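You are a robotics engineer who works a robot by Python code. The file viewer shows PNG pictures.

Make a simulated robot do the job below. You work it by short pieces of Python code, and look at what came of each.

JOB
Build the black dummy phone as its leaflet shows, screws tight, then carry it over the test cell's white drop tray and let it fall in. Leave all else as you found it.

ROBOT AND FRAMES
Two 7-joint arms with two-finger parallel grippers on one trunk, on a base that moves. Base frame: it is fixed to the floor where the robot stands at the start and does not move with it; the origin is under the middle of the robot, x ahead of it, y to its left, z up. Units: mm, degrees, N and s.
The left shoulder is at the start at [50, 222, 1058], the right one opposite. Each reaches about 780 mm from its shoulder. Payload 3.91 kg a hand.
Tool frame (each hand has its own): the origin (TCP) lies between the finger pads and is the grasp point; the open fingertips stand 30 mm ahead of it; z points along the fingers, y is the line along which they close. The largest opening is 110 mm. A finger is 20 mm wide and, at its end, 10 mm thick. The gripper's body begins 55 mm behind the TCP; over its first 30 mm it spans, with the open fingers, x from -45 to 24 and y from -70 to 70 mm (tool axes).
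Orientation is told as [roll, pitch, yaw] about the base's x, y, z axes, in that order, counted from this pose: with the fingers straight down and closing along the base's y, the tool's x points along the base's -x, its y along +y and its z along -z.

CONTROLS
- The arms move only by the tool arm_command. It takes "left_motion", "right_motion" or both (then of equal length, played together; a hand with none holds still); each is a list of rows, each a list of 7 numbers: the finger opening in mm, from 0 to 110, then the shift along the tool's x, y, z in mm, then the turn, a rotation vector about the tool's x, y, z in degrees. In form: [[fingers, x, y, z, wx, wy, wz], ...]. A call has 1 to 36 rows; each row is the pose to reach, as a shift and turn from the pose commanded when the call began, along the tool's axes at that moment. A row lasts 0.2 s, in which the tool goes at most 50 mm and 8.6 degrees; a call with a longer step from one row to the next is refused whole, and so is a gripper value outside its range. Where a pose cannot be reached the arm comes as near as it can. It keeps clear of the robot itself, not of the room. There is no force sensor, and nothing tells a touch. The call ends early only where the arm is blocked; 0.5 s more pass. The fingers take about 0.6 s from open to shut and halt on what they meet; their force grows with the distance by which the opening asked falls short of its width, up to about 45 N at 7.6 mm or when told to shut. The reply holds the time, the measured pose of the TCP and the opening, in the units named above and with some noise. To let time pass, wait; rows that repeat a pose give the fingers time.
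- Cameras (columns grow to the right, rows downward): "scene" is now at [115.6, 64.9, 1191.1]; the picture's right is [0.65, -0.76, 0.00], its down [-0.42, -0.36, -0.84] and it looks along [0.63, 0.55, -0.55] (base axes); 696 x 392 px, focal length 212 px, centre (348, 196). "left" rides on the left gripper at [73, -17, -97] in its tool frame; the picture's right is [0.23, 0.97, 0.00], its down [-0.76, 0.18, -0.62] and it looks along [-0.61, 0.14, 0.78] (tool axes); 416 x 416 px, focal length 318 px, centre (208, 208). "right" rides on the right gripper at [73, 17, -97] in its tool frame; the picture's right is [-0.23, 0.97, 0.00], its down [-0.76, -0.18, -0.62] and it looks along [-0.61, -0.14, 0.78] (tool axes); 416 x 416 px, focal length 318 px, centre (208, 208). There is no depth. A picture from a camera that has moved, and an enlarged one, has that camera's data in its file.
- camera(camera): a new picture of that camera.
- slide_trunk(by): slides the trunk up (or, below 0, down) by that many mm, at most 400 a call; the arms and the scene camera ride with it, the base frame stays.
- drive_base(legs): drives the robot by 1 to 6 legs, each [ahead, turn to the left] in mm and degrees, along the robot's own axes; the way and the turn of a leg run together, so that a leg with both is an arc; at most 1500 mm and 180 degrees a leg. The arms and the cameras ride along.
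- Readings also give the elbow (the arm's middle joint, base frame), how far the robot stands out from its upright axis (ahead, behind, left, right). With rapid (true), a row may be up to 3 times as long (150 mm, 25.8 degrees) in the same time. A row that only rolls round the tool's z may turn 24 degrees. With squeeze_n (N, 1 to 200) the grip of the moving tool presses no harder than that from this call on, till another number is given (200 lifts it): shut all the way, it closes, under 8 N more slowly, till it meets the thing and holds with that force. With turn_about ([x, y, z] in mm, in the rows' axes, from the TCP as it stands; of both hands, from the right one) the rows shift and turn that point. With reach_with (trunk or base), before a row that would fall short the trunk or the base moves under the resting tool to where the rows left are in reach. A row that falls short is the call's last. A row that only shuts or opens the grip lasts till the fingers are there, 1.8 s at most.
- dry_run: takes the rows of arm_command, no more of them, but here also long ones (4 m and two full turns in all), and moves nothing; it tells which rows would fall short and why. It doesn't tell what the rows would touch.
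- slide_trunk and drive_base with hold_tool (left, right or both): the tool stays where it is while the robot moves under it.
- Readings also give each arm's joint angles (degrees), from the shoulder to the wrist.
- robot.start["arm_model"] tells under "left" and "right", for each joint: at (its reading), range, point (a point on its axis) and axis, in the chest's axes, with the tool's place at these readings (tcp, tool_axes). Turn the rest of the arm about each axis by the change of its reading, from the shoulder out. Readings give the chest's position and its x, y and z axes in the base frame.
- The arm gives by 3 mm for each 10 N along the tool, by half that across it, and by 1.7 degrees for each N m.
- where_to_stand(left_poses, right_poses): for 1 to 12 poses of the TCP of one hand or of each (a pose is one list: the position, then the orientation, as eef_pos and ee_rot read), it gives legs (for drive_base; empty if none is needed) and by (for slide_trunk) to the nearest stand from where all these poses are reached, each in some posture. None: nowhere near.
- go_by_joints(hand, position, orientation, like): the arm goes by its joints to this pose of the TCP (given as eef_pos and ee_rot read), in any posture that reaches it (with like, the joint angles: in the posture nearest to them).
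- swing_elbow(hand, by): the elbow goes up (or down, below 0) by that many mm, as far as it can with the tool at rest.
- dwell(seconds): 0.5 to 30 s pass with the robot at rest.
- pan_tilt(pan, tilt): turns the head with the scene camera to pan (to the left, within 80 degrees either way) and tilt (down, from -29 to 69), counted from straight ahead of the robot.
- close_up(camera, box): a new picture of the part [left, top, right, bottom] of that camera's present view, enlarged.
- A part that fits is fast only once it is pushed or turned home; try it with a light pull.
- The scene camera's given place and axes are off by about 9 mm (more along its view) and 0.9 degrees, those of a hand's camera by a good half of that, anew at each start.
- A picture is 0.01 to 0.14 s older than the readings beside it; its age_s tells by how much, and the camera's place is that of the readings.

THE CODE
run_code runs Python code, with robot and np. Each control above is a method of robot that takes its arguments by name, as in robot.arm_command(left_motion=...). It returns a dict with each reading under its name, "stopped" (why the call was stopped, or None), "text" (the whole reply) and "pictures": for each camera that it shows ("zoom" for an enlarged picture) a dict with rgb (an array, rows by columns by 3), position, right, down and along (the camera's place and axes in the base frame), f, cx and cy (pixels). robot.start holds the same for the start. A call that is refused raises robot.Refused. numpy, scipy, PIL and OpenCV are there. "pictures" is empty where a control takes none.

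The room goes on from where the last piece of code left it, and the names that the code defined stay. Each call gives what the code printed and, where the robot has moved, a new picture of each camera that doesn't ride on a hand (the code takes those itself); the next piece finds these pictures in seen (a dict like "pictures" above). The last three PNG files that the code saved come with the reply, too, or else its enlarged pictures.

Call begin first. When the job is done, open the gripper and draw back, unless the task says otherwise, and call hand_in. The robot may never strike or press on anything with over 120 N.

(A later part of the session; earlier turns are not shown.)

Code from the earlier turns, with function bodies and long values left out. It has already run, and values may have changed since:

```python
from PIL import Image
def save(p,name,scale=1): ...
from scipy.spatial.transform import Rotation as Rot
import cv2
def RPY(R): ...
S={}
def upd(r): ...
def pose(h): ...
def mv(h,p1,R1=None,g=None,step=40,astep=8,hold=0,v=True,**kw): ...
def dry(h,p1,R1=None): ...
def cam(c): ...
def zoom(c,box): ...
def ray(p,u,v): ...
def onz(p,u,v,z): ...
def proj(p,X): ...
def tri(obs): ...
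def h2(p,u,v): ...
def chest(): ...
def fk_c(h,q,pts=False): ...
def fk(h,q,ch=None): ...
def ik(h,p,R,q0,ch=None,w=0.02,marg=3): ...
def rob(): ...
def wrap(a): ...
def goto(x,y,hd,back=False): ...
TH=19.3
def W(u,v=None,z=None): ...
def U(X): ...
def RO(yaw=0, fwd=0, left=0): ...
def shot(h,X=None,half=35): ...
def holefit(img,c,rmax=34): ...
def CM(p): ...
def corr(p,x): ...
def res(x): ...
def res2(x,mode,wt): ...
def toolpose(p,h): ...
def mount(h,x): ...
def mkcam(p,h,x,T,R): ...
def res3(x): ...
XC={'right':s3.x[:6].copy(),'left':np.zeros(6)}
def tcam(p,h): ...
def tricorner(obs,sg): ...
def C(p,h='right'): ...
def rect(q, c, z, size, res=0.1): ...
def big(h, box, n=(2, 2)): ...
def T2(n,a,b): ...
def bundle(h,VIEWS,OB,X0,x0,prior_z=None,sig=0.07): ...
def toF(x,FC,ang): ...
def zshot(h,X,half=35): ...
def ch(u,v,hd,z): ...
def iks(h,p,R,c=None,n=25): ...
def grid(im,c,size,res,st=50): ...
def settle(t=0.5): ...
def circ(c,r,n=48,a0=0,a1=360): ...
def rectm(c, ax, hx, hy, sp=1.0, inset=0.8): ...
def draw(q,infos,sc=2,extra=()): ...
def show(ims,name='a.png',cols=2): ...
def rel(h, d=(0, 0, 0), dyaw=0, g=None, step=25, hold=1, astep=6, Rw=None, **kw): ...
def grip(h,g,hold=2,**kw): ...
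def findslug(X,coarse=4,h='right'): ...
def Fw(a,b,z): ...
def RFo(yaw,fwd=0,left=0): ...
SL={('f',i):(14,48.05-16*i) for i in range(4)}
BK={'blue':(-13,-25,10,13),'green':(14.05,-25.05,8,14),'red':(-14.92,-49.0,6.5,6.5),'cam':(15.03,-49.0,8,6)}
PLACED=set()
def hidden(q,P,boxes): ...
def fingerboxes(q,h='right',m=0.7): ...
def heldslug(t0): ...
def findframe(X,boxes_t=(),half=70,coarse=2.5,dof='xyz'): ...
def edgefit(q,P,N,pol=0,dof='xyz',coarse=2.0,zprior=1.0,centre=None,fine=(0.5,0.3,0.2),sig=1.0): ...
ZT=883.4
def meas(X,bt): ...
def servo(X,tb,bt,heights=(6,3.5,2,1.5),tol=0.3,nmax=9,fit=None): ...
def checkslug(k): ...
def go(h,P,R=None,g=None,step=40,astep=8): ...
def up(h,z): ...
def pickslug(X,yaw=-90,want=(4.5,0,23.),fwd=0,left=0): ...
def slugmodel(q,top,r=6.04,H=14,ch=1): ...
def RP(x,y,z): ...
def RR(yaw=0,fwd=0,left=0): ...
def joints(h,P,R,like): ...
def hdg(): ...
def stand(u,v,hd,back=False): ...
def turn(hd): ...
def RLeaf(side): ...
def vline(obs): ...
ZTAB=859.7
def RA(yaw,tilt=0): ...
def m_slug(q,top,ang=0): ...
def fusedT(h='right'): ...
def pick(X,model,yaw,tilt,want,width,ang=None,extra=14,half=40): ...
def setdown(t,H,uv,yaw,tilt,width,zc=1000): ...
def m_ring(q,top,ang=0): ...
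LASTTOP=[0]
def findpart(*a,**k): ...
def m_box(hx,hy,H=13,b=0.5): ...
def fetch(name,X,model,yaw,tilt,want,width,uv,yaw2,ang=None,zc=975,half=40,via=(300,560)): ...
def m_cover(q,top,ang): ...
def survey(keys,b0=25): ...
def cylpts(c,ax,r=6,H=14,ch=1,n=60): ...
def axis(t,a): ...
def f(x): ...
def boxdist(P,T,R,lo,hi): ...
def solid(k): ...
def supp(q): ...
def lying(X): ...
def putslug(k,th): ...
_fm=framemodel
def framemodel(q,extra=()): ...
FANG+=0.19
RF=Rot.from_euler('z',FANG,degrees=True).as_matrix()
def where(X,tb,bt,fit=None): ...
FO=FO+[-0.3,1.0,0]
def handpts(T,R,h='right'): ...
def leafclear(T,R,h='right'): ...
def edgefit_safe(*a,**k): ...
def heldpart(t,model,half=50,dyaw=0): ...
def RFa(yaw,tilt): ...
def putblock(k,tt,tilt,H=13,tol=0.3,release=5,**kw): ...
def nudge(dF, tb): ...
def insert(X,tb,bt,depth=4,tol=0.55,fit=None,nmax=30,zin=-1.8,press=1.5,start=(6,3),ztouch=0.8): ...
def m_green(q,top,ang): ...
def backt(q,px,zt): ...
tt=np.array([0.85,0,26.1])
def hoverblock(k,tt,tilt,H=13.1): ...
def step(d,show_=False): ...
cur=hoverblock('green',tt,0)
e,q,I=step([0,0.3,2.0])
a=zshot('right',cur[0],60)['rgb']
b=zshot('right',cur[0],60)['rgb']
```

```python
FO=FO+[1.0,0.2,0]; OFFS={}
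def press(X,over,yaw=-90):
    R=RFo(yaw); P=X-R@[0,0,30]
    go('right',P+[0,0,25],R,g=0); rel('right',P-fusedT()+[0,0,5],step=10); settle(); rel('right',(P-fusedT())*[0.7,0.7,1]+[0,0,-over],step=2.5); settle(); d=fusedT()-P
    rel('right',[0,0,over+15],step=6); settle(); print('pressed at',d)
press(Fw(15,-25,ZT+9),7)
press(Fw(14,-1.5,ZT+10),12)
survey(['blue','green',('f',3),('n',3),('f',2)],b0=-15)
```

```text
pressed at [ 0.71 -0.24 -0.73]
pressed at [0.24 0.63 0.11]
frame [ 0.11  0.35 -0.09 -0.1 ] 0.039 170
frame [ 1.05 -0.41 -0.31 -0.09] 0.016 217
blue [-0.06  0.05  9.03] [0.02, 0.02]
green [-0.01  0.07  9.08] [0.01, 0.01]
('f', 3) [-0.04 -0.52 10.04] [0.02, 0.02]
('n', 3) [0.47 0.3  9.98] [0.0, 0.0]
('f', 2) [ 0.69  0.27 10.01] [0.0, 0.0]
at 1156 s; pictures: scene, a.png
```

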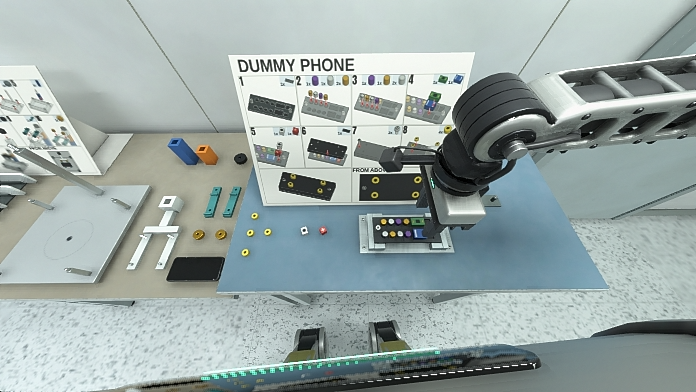

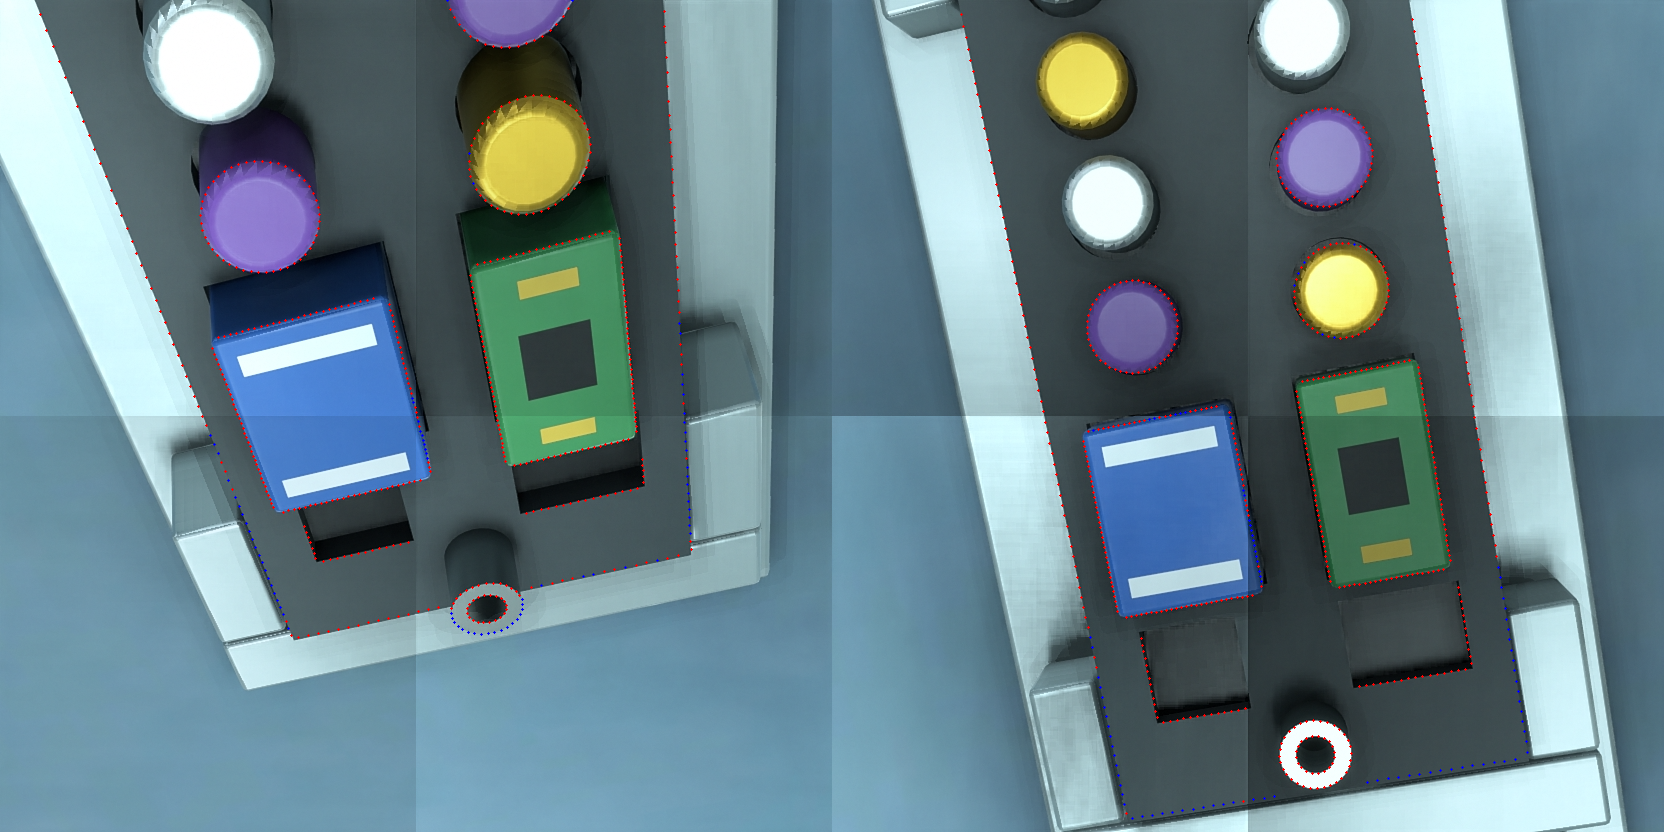

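```python
def framemodel(q,extra=()):
    P,N,pl=_fm(q,extra); Ps=[P];Ns=[N];pls=[pl]; B=fingerboxes(q)+list(extra); H,Wd=q['rgb'].shape[:2]
    for k,(a,b,hx,hy) in BK.items():
        if k in PLACED:
            P,N=m_box(hx,hy)(q,Fw(a,b,ZT+9.03),FANG); kk=P[:,2]>ZT+5; P,N=P[kk],N[kk]; a=proj(q,P)
            kk=~hidden(q,P,B)&(a[:,0]>8)&(a[:,1]>8)&(a[:,0]<Wd-8)&(a[:,1]<H-8); Ps.append(P[kk]);Ns.append(N[kk]);pls.append(np.zeros(kk.sum()))
    return np.concatenate(Ps),np.concatenate(Ns),np.concatenate(pls)
FANG-=0.09; RF=Rot.from_euler('z',FANG,degrees=True).as_matrix()
want=np.array([-5.7,0,25.7])
for X_,yw in ((W(119.8,572.8,872.7),-150),(W(119.3,613.8,872.7),-70),(W(119.3,613.8,872.7),-250)):
    R=RA(yw,-35); print(yw,leafclear(X_-R@want,R),ik('right',X_-R@want,R,np.array(S['right_joint angles'])+[0,0,0,0,0,0,-(yw+90)],w=0.003))
mr=m_box(6.5,6.5)
go('right',W(120,560,1000),RA(-120,-10))
t,ims=pick(W(119.8,572.8,872.7),mr,-150,-35,want,13,ang=TH-150,half=40)
tt,dy,q,I=heldpart(t,mr,40); ims.append(draw(q,[I],1)); show([cv2.resize(i,None,fx=1.4,fy=1.4) for i in ims],cols=3)
```

```text
-150 (38.5, 916.3) (array([  63.88,   15.74, -109.43,  125.39, -161.  ,   85.41,   92.44]), np.float64(0.000447188095363721))
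-70 (10.2, 916.3) (array([  61.68,   23.65,  -92.47,  106.08, -103.2 ,   52.39,  -27.98]), np.float64(0.0028390466450119133))
-250 (36.4, 916.3) (array([  67.1 ,  -20.  , -103.27,   73.4 , -114.33,  112.  ,  169.  ]), np.float64(9.875775512930518))
  part [119.68 573.09 872.67] -149.51 tool [-21.75  -0.36  48.02] 0.027 61 / 64
  part [119.01 573.42 872.38] -149.4 tool [-10.56  -0.25  34.3 ] 0.032 64 / 64
  part [119.76 573.48 872.8 ] -149.61 tool [-5.17 -0.73 25.11] 0.025 64 / 64
opening 11.8 angle in hand -0.038096891856270076
held [-5.17  0.   25.11] yaw 0.0 9 0 16
at 1167 s; pictures: scene, a.png
```

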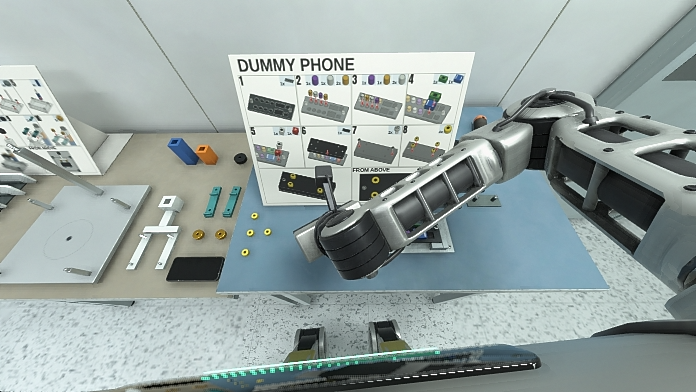

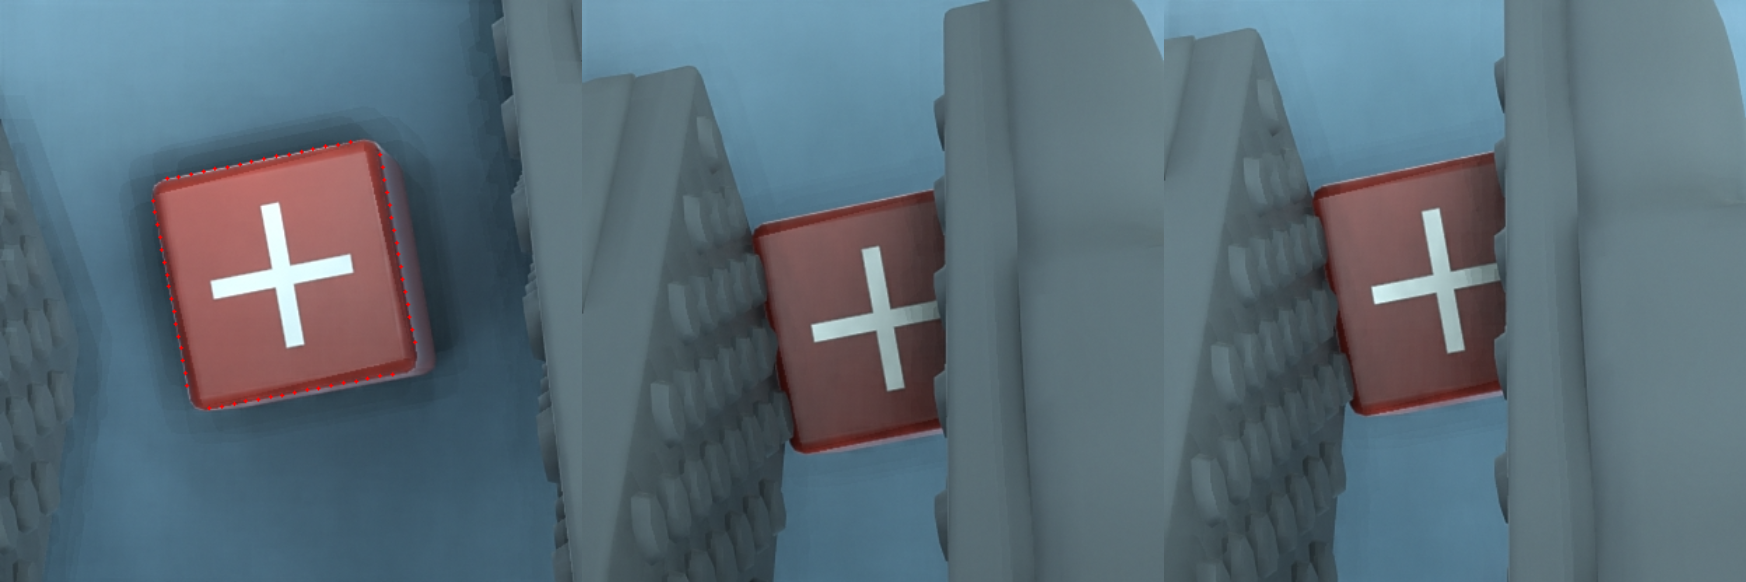

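```python
def m_red(q,top,ang):
    P,N=mr(q,top,ang); Ps=[P];Ns=[N]
    for hx,hy in((3.62,0.45),(0.45,3.62)):
        P,N=rectm(top,ang,hx,hy,0.4,0.3); k=np.linalg.norm(P-top,axis=1)>1.0; Ps.append(P[k]);Ns.append(N[k])
    return np.concatenate(Ps),np.concatenate(Ns)
tt,dy,q,I=heldpart(t,m_red,40); im=draw(q,[I],2); show([im],'b.png'); assert I['rms']<0.15 and abs(tt[1])<0.4
up('right',985); go('right',W(110,560,990),RFa(-90,-35))
cur=hoverblock('red',tt,-35)
e,q,I=insert(*cur); print(e); show([draw(q,[I],1)])
```

```text
held [-5.27 -0.1  25.04] yaw -0.53 0.043 53 55
clear (61.7, 939.3)
yaw err 0.23480598198869984 [-1.62 -1.7  18.48]
  e [-1.53 -1.69 19.57] lag 0
  e [-0.18  0.28  5.65] lag 0
  e [-0.11  0.37  3.24] lag 0
  e [-0.13  0.37  2.17] lag 0
  e [-0.17 -0.65  1.08] lag 0
  e [-0.2   0.43  1.06] lag 0
  e [-0.25  0.4   0.03] lag 0.0
  e [-0.37 -0.03 -1.02] lag 0.0
  e [ 0.22  0.05 -1.97] lag 0.1
  e [ 0.18 -0.22 -3.43] lag 0.2
  e [ 0.17 -0.02 -4.75] lag 0.3
[ 0.17 -0.02 -4.75]
at 1188 s; pictures: scene, b.png, a.png
```

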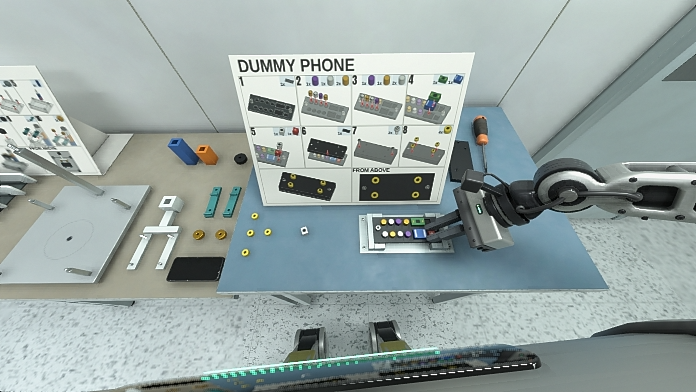

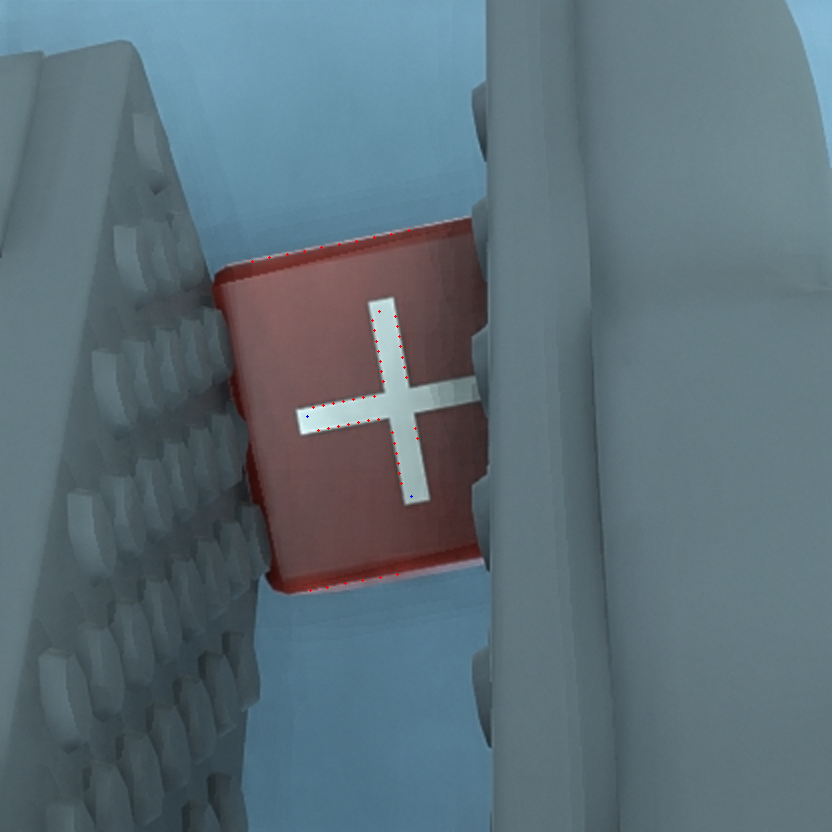

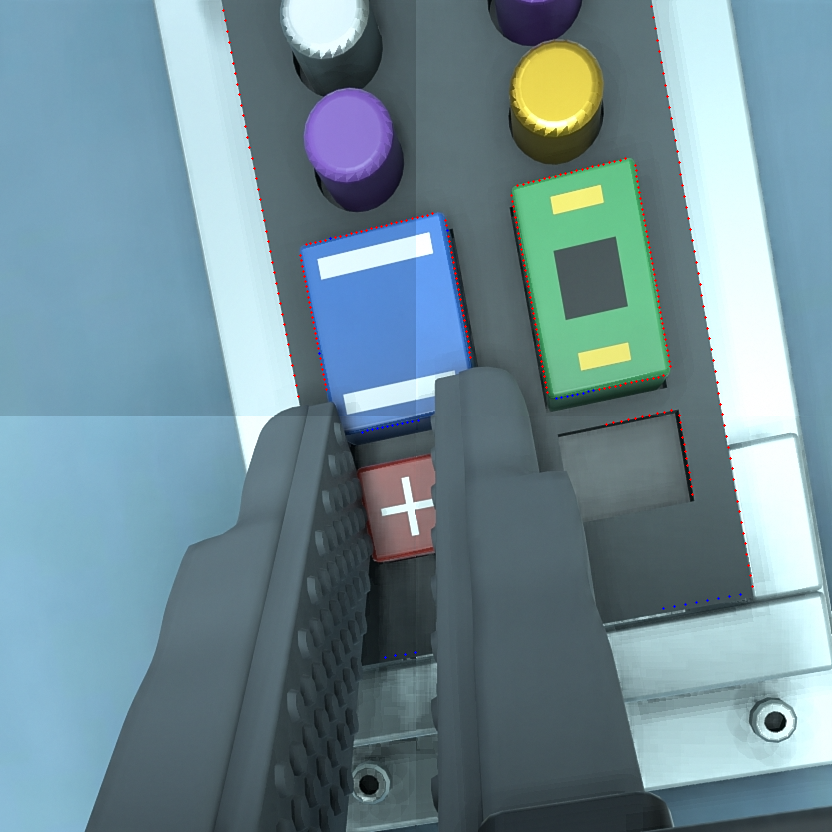

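```python
e,q,I=step([0,0,-3]); e,q,I=step([0,0,3]); grip('right',17,4); rel('right',RF@[0,-3,30],step=8); settle(); PLACED.add('red')
up('right',990); go('right',W(110,560,1000),RFa(-90,-35)); 
mc_=m_box(6,8)
t,ims=pick(W(119.3,613.8,872.7),mc_,-70,0,(0,0,22.5),16,ang=TH-70,half=45); H=LASTTOP[0]-ZTAB
ims+=setdown(t,H,(95,600),-100,0,16,zc=950)
t,im2=pick(W(95,600,872.7),mc_,-100,-35,want,16,ang=TH-100,half=45); ims+=im2
T,R=pose('right'); q=C(zshot('right',T+R@t,40)); top=q['T']+q['R']@t
ims.append(draw(q,[],1,[circ(top,3.4)[0],circ(top,4.8)[0]])); show(ims,cols=3)
```

```text
[ 0  0 -3] -> [ 0.13  0.06 -4.88] 0.032 298 yaw -89.89
[0 0 3] -> [-0.23  0.13 -4.58] 0.036 301 yaw -89.96
  part [118.96 613.52 872.46] -69.82 tool [ 1.13 -0.17 50.47] 0.022 86 / 87
  part [119.56 613.65 872.15] -69.84 tool [ 1.07 -0.23 31.6 ] 0.02 85 / 87
  part [119.91 613.37 871.81] -69.71 tool [-0.39 -0.72 22.34] 0.028 85 / 87
opening 15.0 angle in hand -0.027513495051159964
down [0.51 1.32 0.08]
  part [ 96.19 600.41 878.  ] -100.11 tool [-15.86  -2.11  43.79] 0.013 57 / 72
  part [ 96.68 601.24 877.83] -99.69 tool [-12.17   0.13  33.89] 0.092 69 / 72
  part [ 96.07 599.74 878.73] -99.77 tool [-5.5   0.44 26.47] 0.067 68 / 72
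opening 14.9 angle in hand 0.5188445605982537
at 1226 s; pictures: scene, a.png
```

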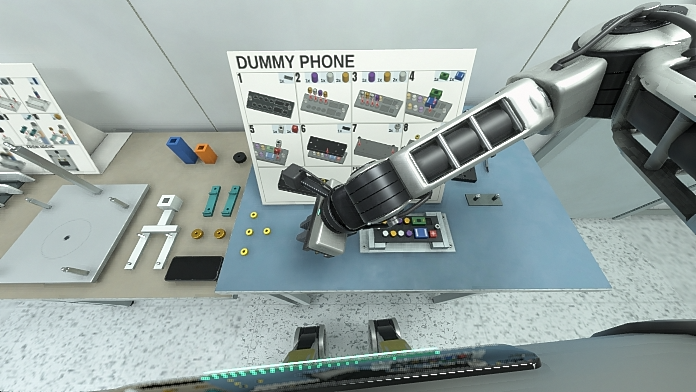

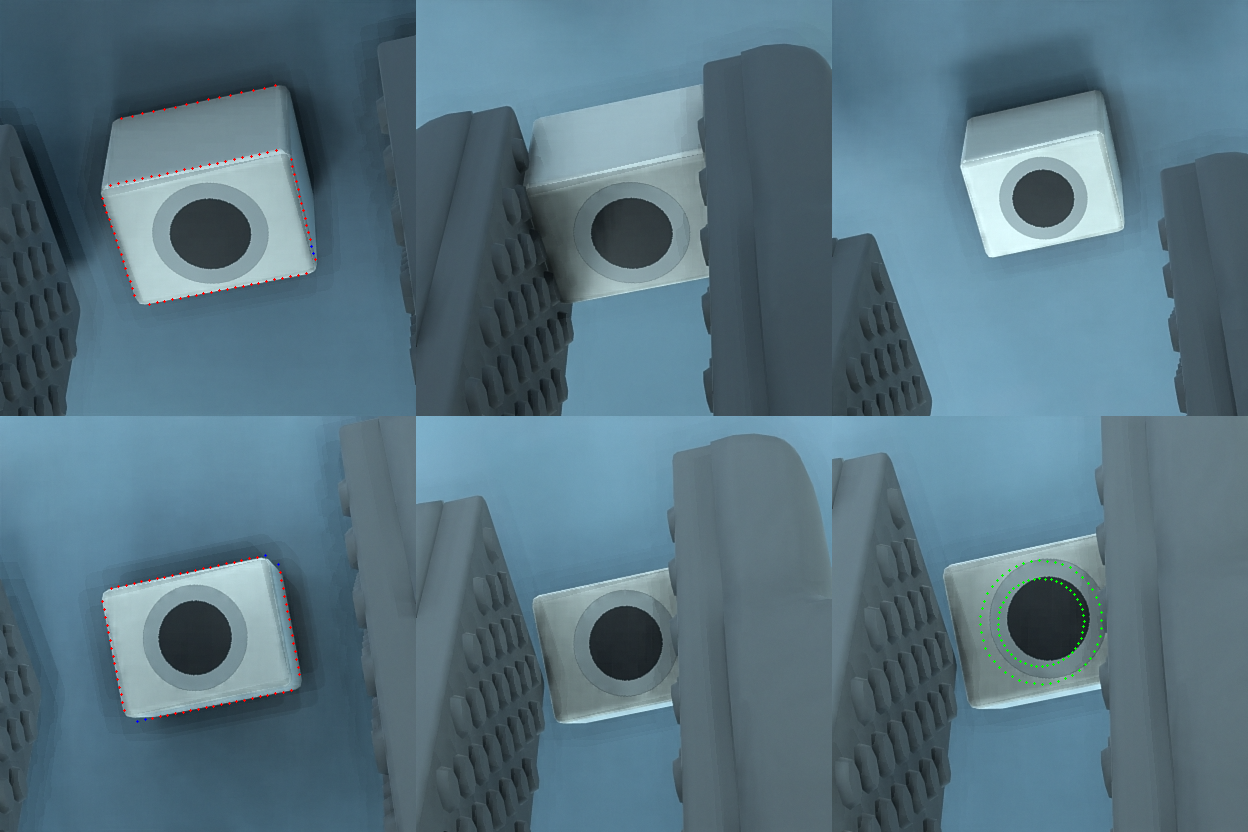

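```python
rel('right',[0,0,-29.5],step=6); settle(); grip('right',28,4); rel('right',[0,0,15],step=8); settle()
def m_cam(q,top,ang):
    P1,N1=rectm(top-[0,0,0.5],ang,6,8,0.7,1.0); d=q['position']-P1; s=(d*N1).sum(1)/d[:,2]
    P2,N2=rectm(top-[0,0,12.5],ang,6,8,0.7,1.0); k=s>0.02
    P=np.where(k[:,None],P2,P1); P3,N3=circ(top,3.35,32); P4,N4=circ(top,4.75,32)
    return np.r_[P,P3,P4],np.r_[N1,N3,N4]
top,a,t,q,I=findpart(W(96,600,872.6),m_cam,TH-100,3,45,zp=0.3); show([draw(q,[I],2)])
```

```text
part [ 94.81 600.98 872.89] -99.64 tool [-16.83  -0.56  44.05] 0.018 136 / 136
at 1230 s; pictures: scene, a.png
```

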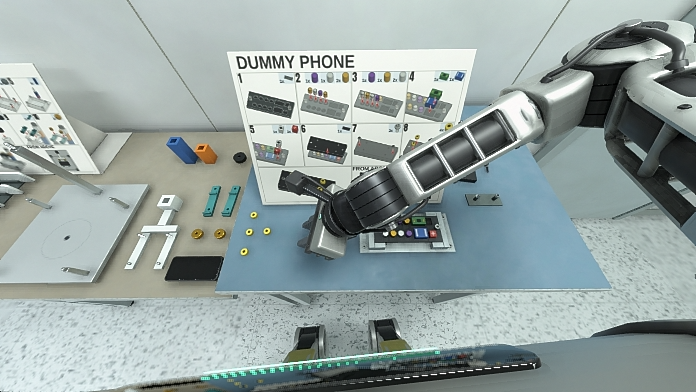

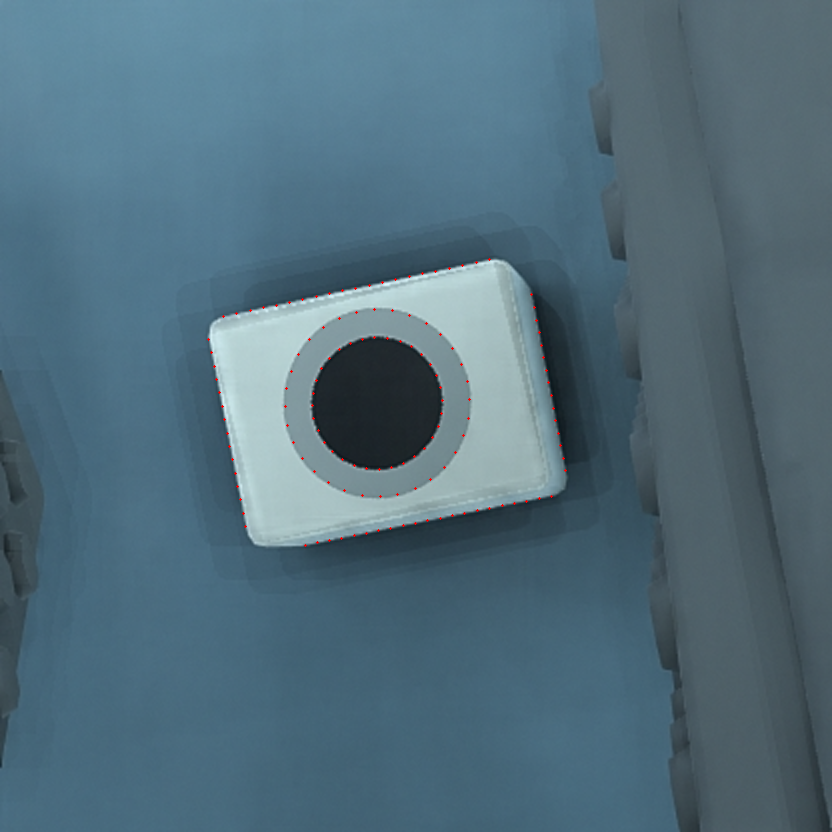

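```python
t,ims=pick(top,m_cam,a-TH,-35,want,16,ang=a,half=45); assert abs(LASTTOP[0]-872.7)<1.5
tt,dy,q,I=heldpart(t,m_cam,45); ims.append(draw(q,[I],1)); show(ims,'b.png',cols=3); assert I['rms']<0.15 and abs(tt[1])<0.4
up('right',985); go('right',W(110,560,990),RFa(-90,-35))
cur=hoverblock('cam',tt,-35)
e,q,I=insert(*cur); print(e); show([draw(q,[I],1)])
```

```text
part [ 95.64 601.49 874.64] -99.77 tool [-21.59   0.44  47.25] 0.043 136 / 136
  part [ 94.48 600.88 873.79] -99.68 tool [-12.29  -0.33  33.31] 0.019 136 / 136
  part [ 95.99 601.2  874.36] -99.72 tool [-6.53  0.88 25.23] 0.052 136 / 136
opening 14.9 angle in hand -0.01298171711322027
Traceback (most recent call last):
  File "code111", line 2, in <module>
    t,ims=pick(top,m_cam,a-TH,-35,want,16,ang=a,half=45); assert abs(LASTTOP[0]-872.7)<1.5
                                                                 ^^^^^^^^^^^^^^^^^^^^^^^^^
AssertionError
at 1239 s; pictures: scene, 2907_zoom.png, 2911_zoom.png, 2916_zoom.png
```

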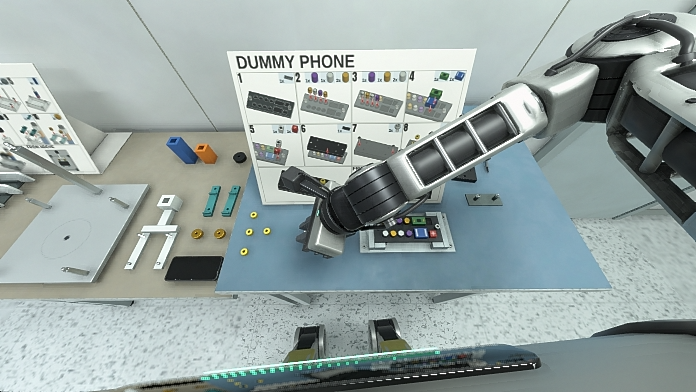

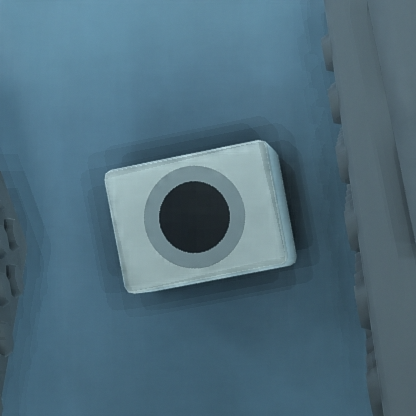

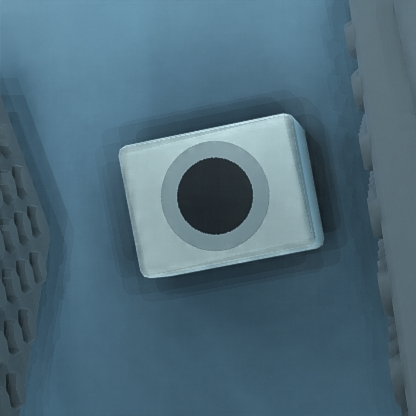

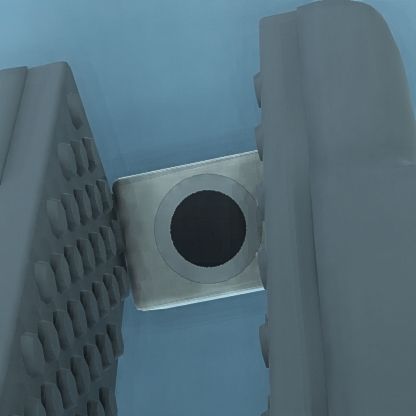

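```python
cm_=mount('right',XC['right'])[0]; d=t-cm_; t=t+1.5*d/np.linalg.norm(d); t[1]=0
tt,dy,q,I=heldpart(t,m_cam,45); ims=[draw(q,[I],2)]; assert I['rms']<0.15 and abs(tt[1])<0.5
up('right',985); go('right',W(110,560,990),RFa(-90,-35))
cur=hoverblock('cam',tt,-35)
e,q,I=insert(*cur); print(e); show(ims+[draw(q,[I],1)])
```

```text
held [-7.23 -0.2  26.55] yaw 0.7 0.064 62 71
clear (36.9, 941.6)
yaw err 0.3322027474421816 [ 4.01  1.74 18.29]
  e [ 3.79  1.84 17.65] lag 0
  e [ 0.8  -0.59  7.67] lag 0
  e [-1.31 -0.05  2.3 ] lag 0
  e [-0.27 -0.05  1.31] lag 0
  e [ 0.45 -0.57  1.43] lag 0
  e [ 0.52 -0.6   1.58] lag 0
  e [-0.74  0.76  0.85] lag 0
  e [ 1.06 -1.08  3.01] lag 0
  e [-0.61  0.63  0.17] lag 0
  e [0.48 0.62 1.24] lag 0.1
  e [-0.09  1.05  0.02] lag 0
  e [ 0.51 -0.48  2.41] lag 0
  e [ 1.12 -0.88  2.53] lag 0
  e [-0.57 -0.33  0.85] lag 0
  e [0.46 0.74 0.79] lag 0
  e [-0.7  -0.28  0.63] lag 0
  e [-0.59 -0.2   0.74] lag 0.1
  e [ 0.39 -0.19  0.81] lag 0.2
  e [ 0.37 -0.2  -0.19] lag 0.2
  e [ 0.29 -0.18 -1.37] lag 0.1
  e [ 0.22 -0.12 -2.51] lag 0.0
  e [-0.23  0.33 -5.67] lag 0
[-0.23  0.33 -5.67]
at 1271 s; pictures: scene, a.png
```

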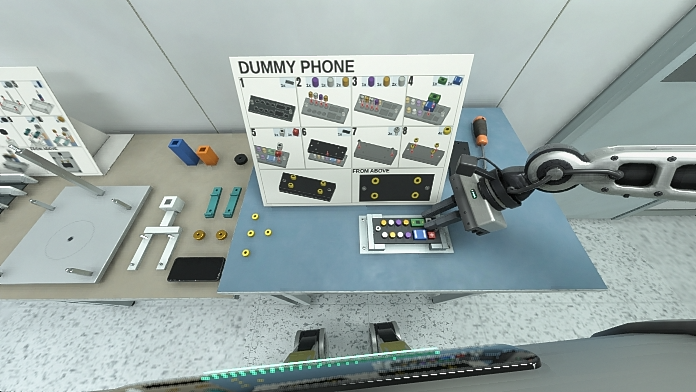

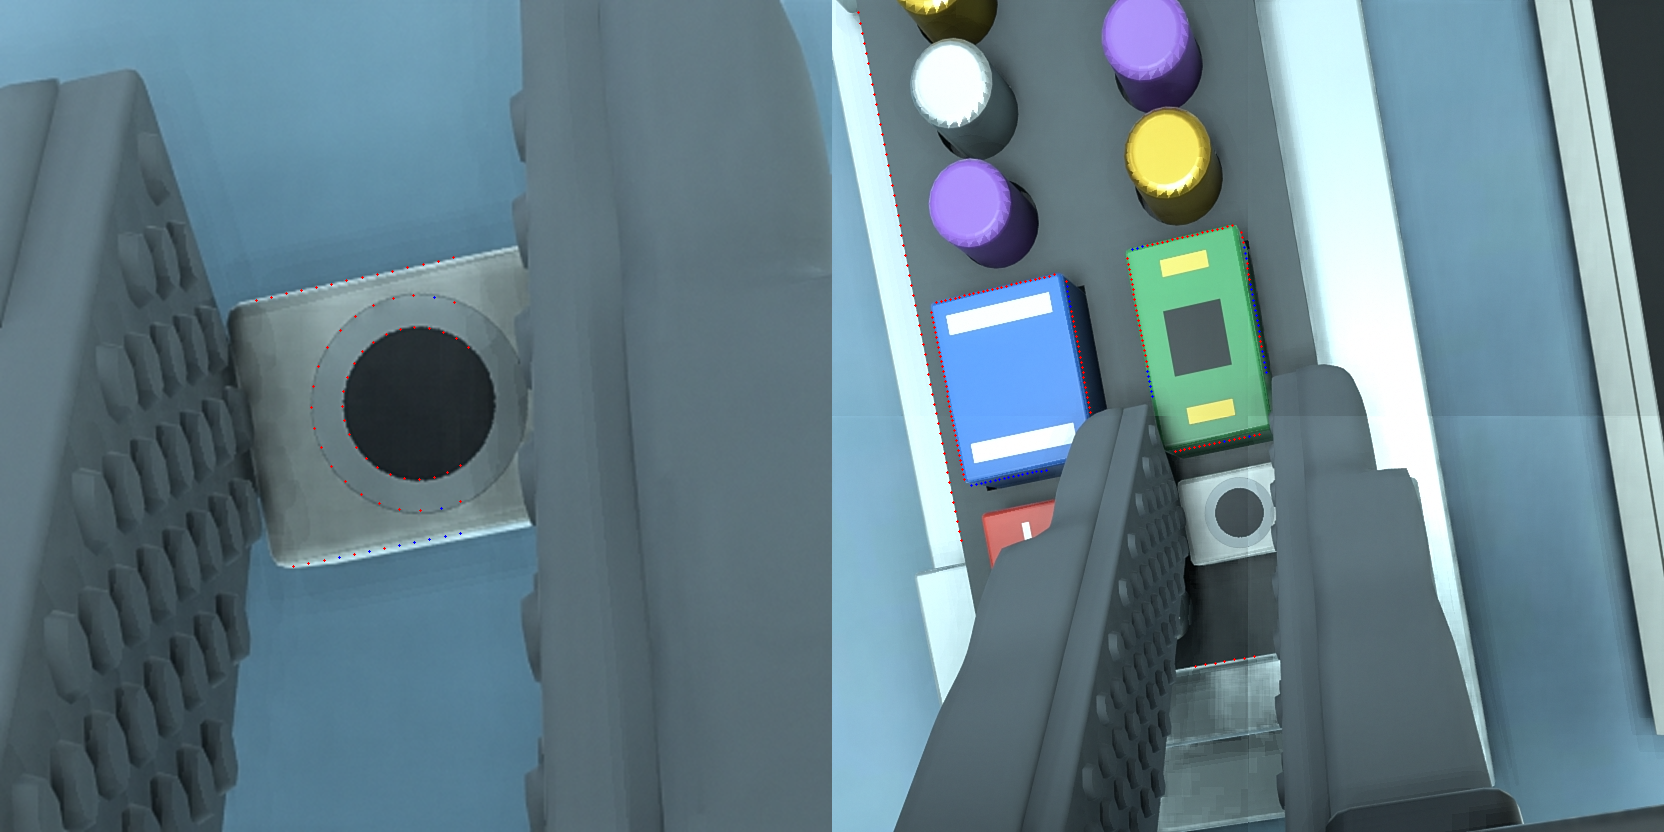

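```python
e,q,I=step([0,0,-2]); e,q,I=step([0,0,2]); grip('right',20,4); rel('right',RF@[0,-3,30],step=8); settle(); PLACED.add('cam'); up('right',975)
press(Fw(17.5,-50.8,ZT+9),7); press(Fw(-17.5,-50.5,ZT+9),7)
survey(['blue','green','red','cam'],b0=-35); Image.open('a.png').save('b.png')
survey(list(SL),b0=25)
```

```text
[ 0  0 -2] -> [-0.15  0.58 -4.71] 0.072 185 yaw -89.78
[0 0 2] -> [-0.15  0.57 -4.55] 0.071 189 yaw -89.78
pressed at [-0.72  1.09 -0.49]
pressed at [-0.22 -0.07 -1.04]
frame [-0.47 -0.52 -0.58 -0.09] 0.035 460
frame [-0.26 -0.71 -0.44  0.09] 0.027 503
blue [-0.02 -0.02  8.99] [0.04, 0.04]
green [0.01 0.06 9.1 ] [0.01, 0.01]
red [-0.12 -0.09  8.9 ] [0.02, 0.02]
cam [ 0.01 -0.02  9.02] [0.03, 0.03]
frame [-0.18 -0.56 -0.86 -0.04] 0.028 538
frame [-0.19 -0.76 -0.16  0.11] 0.039 310
('f', 0) [-0.12 -0.03  9.96] [0.05, 0.05]
('f', 1) [0.42 0.15 9.93] [0.02, 0.02]
('f', 2) [ 0.36 -0.04  9.93] [0.0, 0.0]
('f', 3) [0.43 0.05 9.93] [0.03, 0.03]
('n', 0) [0.28 0.33 9.84] [0.02, 0.02]
('n', 1) [ 0.06 -0.09  9.84] [0.01, 0.01]
('n', 2) [0.34 0.22 9.78] [0.03, 0.03]
('n', 3) [-0.18 -0.18  9.86] [0.04, 0.04]
at 1306 s; pictures: scene, b.png, a.png
```

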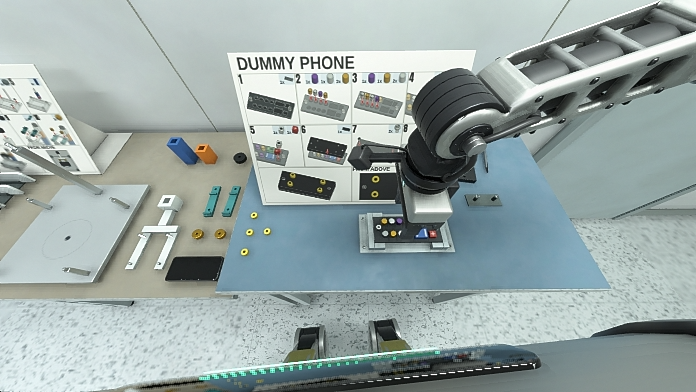

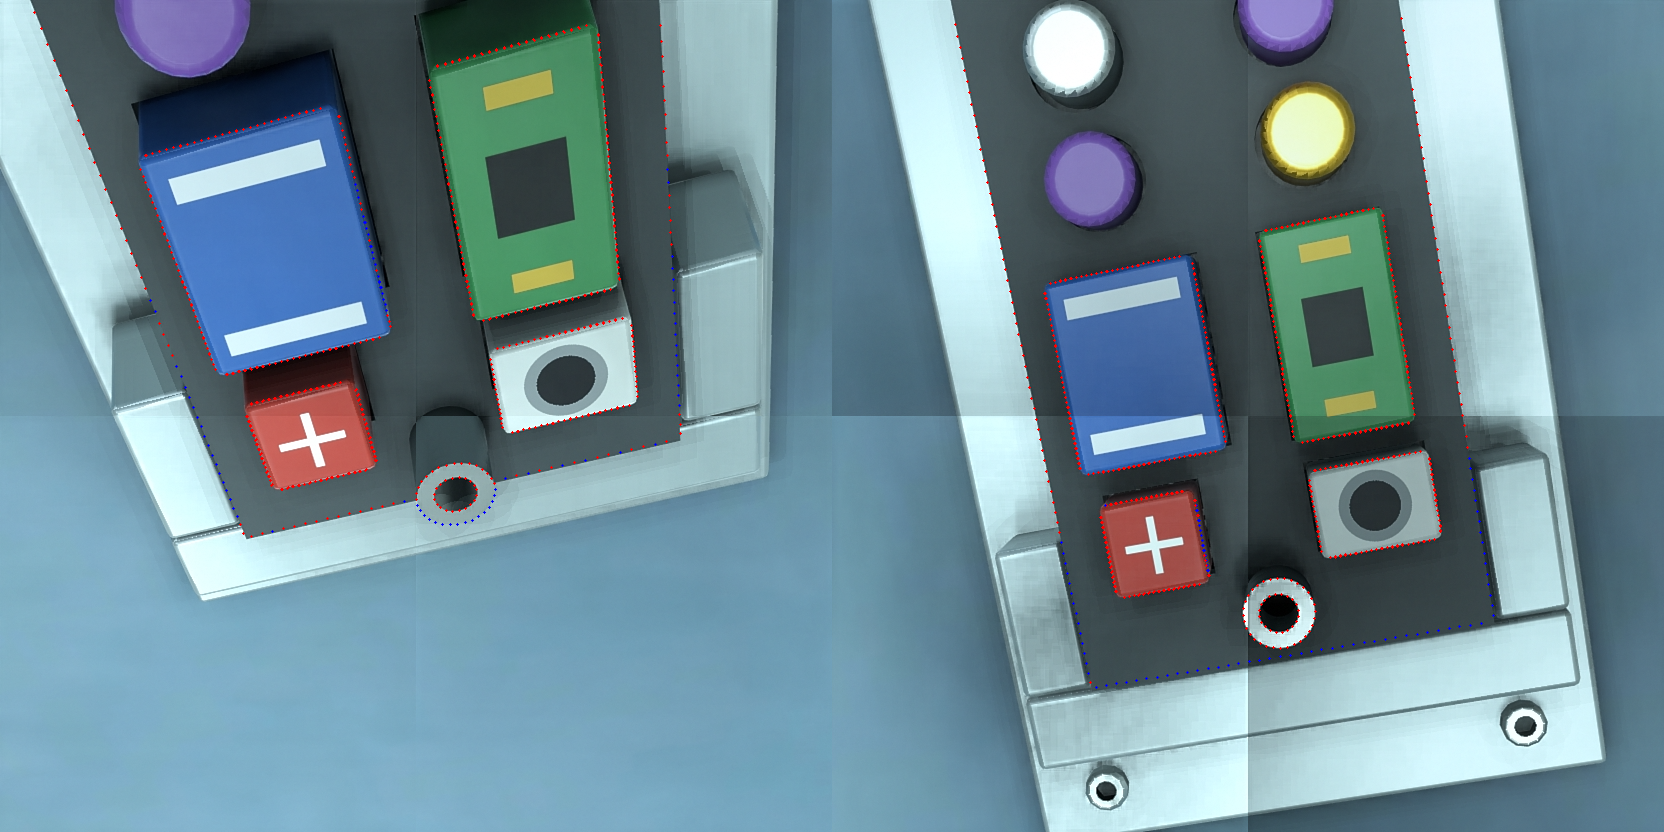

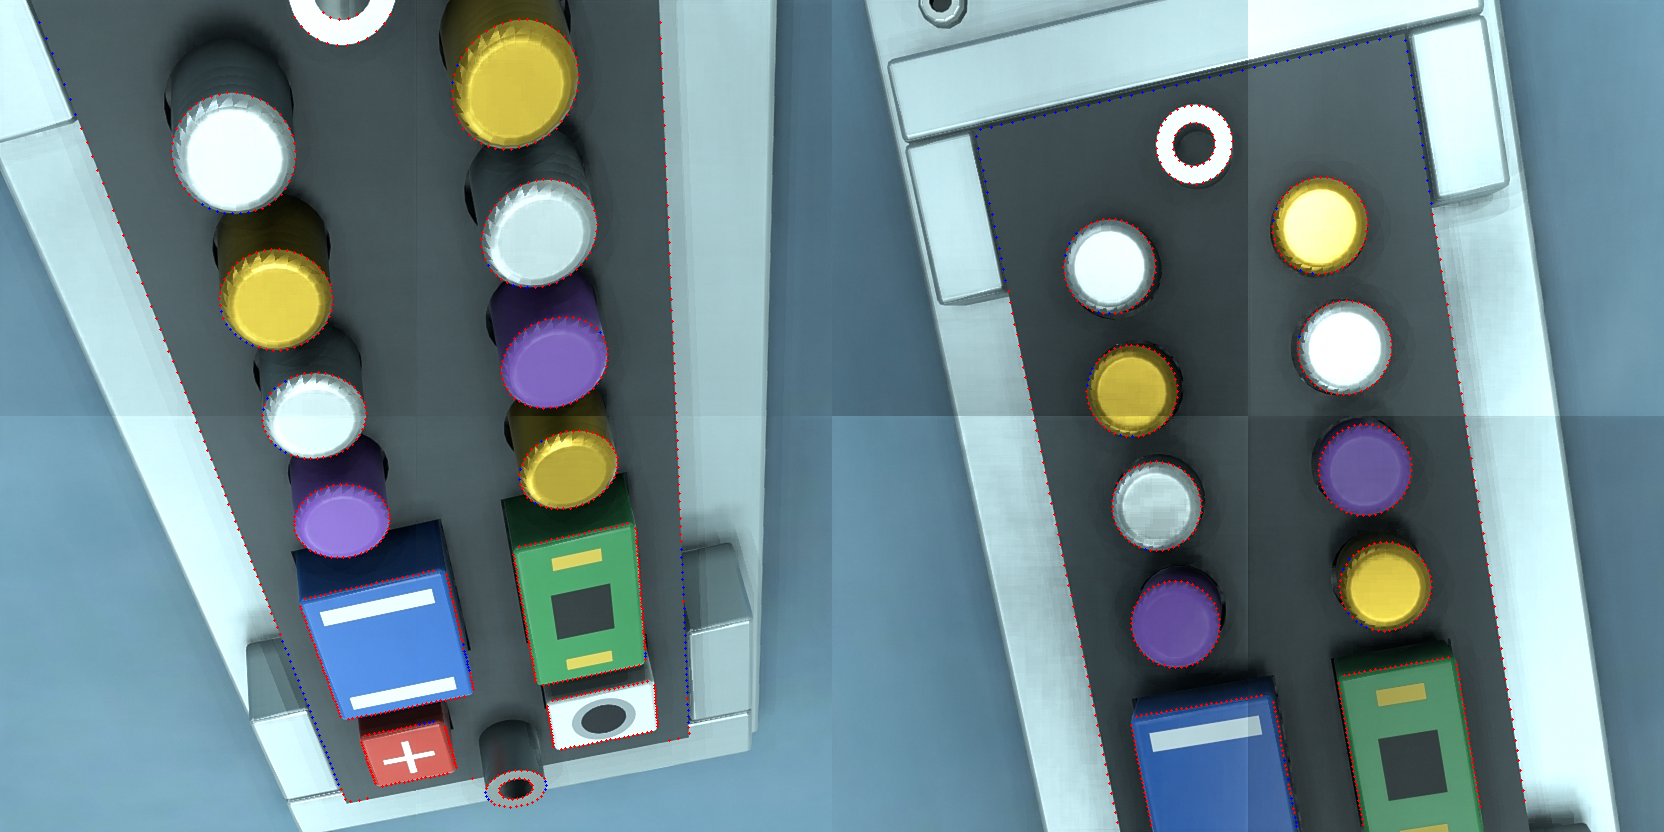

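```python
FO=FO+[-0.25,-0.6,0]
_ef=edgefit
def edgefit(*a,**k):
    x,I=_ef(*a,**k)
    if np.abs(x[:3]).max()>12: x=np.zeros(4); I['rms']=9
    return x,I
def m_cover(q,top,ang):
    P1,N1=rectm(top,ang,70,29,1.5,2); d=q['position']-P1; k=(d*N1).sum(1)/d[:,2]<0.05
    Ps=[P1[k]];Ns=[N1[k]]; a=np.radians(ang); ex=np.array([np.cos(a),np.sin(a),0]); ey=np.array([-np.sin(a),np.cos(a),0])
    for s_ in(-1,1):
        P,N=circ(top+ex*61.1*s_,2.9,24); Ps.append(P);Ns.append(N)
    P,N=np.concatenate(Ps),np.concatenate(Ns); a=proj(q,P); k=(a>6).all(1)&(a<q['rgb'].shape[0]-6).all(1); return P[k],N[k]
go('right',W(150,200,1000),RO(-50),g=75); R=RA(-10); Xv=W(310,212,872.7); print(leafclear(Xv-R@[0,0,22],R))
go('right',Xv+[0,0,90]-R@[0,0,22],R); go('right',Xv+[0,0,25]-R@[0,0,22],R)
top,a,t,q,I=findpart(Xv,m_cover,TH-10,3,170,zp=0.3); assert I['rms']<0.15
rel('right',q['R']@(t-[0,0,22])+[0,0,8],dyaw=a-TH+10,g=68,step=10); settle()
top,a,t,q,I=findpart(top,m_cover,a,2,170,zp=0.3); assert I['rms']<0.15
rel('right',q['R']@(t-[0,0,22]),step=4); settle(); Tg=fusedT(); tc=pose('right')[1].T@(np.r_[top[:2],872.7]-Tg); print(tc)
print(grip('right',0,3,squeeze_n=40)); rel('right',[0,0,40],step=15); up('right',1000)
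go('right',W(130,170,1080),RO(-90)); go('right',W(110,200,1100),RO(-90,0,75)); print(S['right_joint angles'])
upd(robot.pan_tilt(pan=-55,tilt=35)); settle(); T,R=pose('right'); c=proj(cam('scene'),T+R@[0,0,30]); UZ=zoom('scene',[c[0]-75,c[1]-60,c[0]+75,c[1]+60]); save(UZ,'a.png',2)
```

```text
(25.6, 949.7)
  part [312.51 212.85 872.83] -9.96 tool [-3.6  -0.5  47.44] 0.088 219 / 220
  part [312.4  212.18 873.42] -9.96 tool [-1.59 -0.93 30.34] 0.088 182 / 184
[ 1.4  -1.19 22.29]
57.2
[124.5, 113.0, -126.8, 109.0, -28.5, 86.3, -89.2]
at 1329 s; pictures: scene, a.png
```

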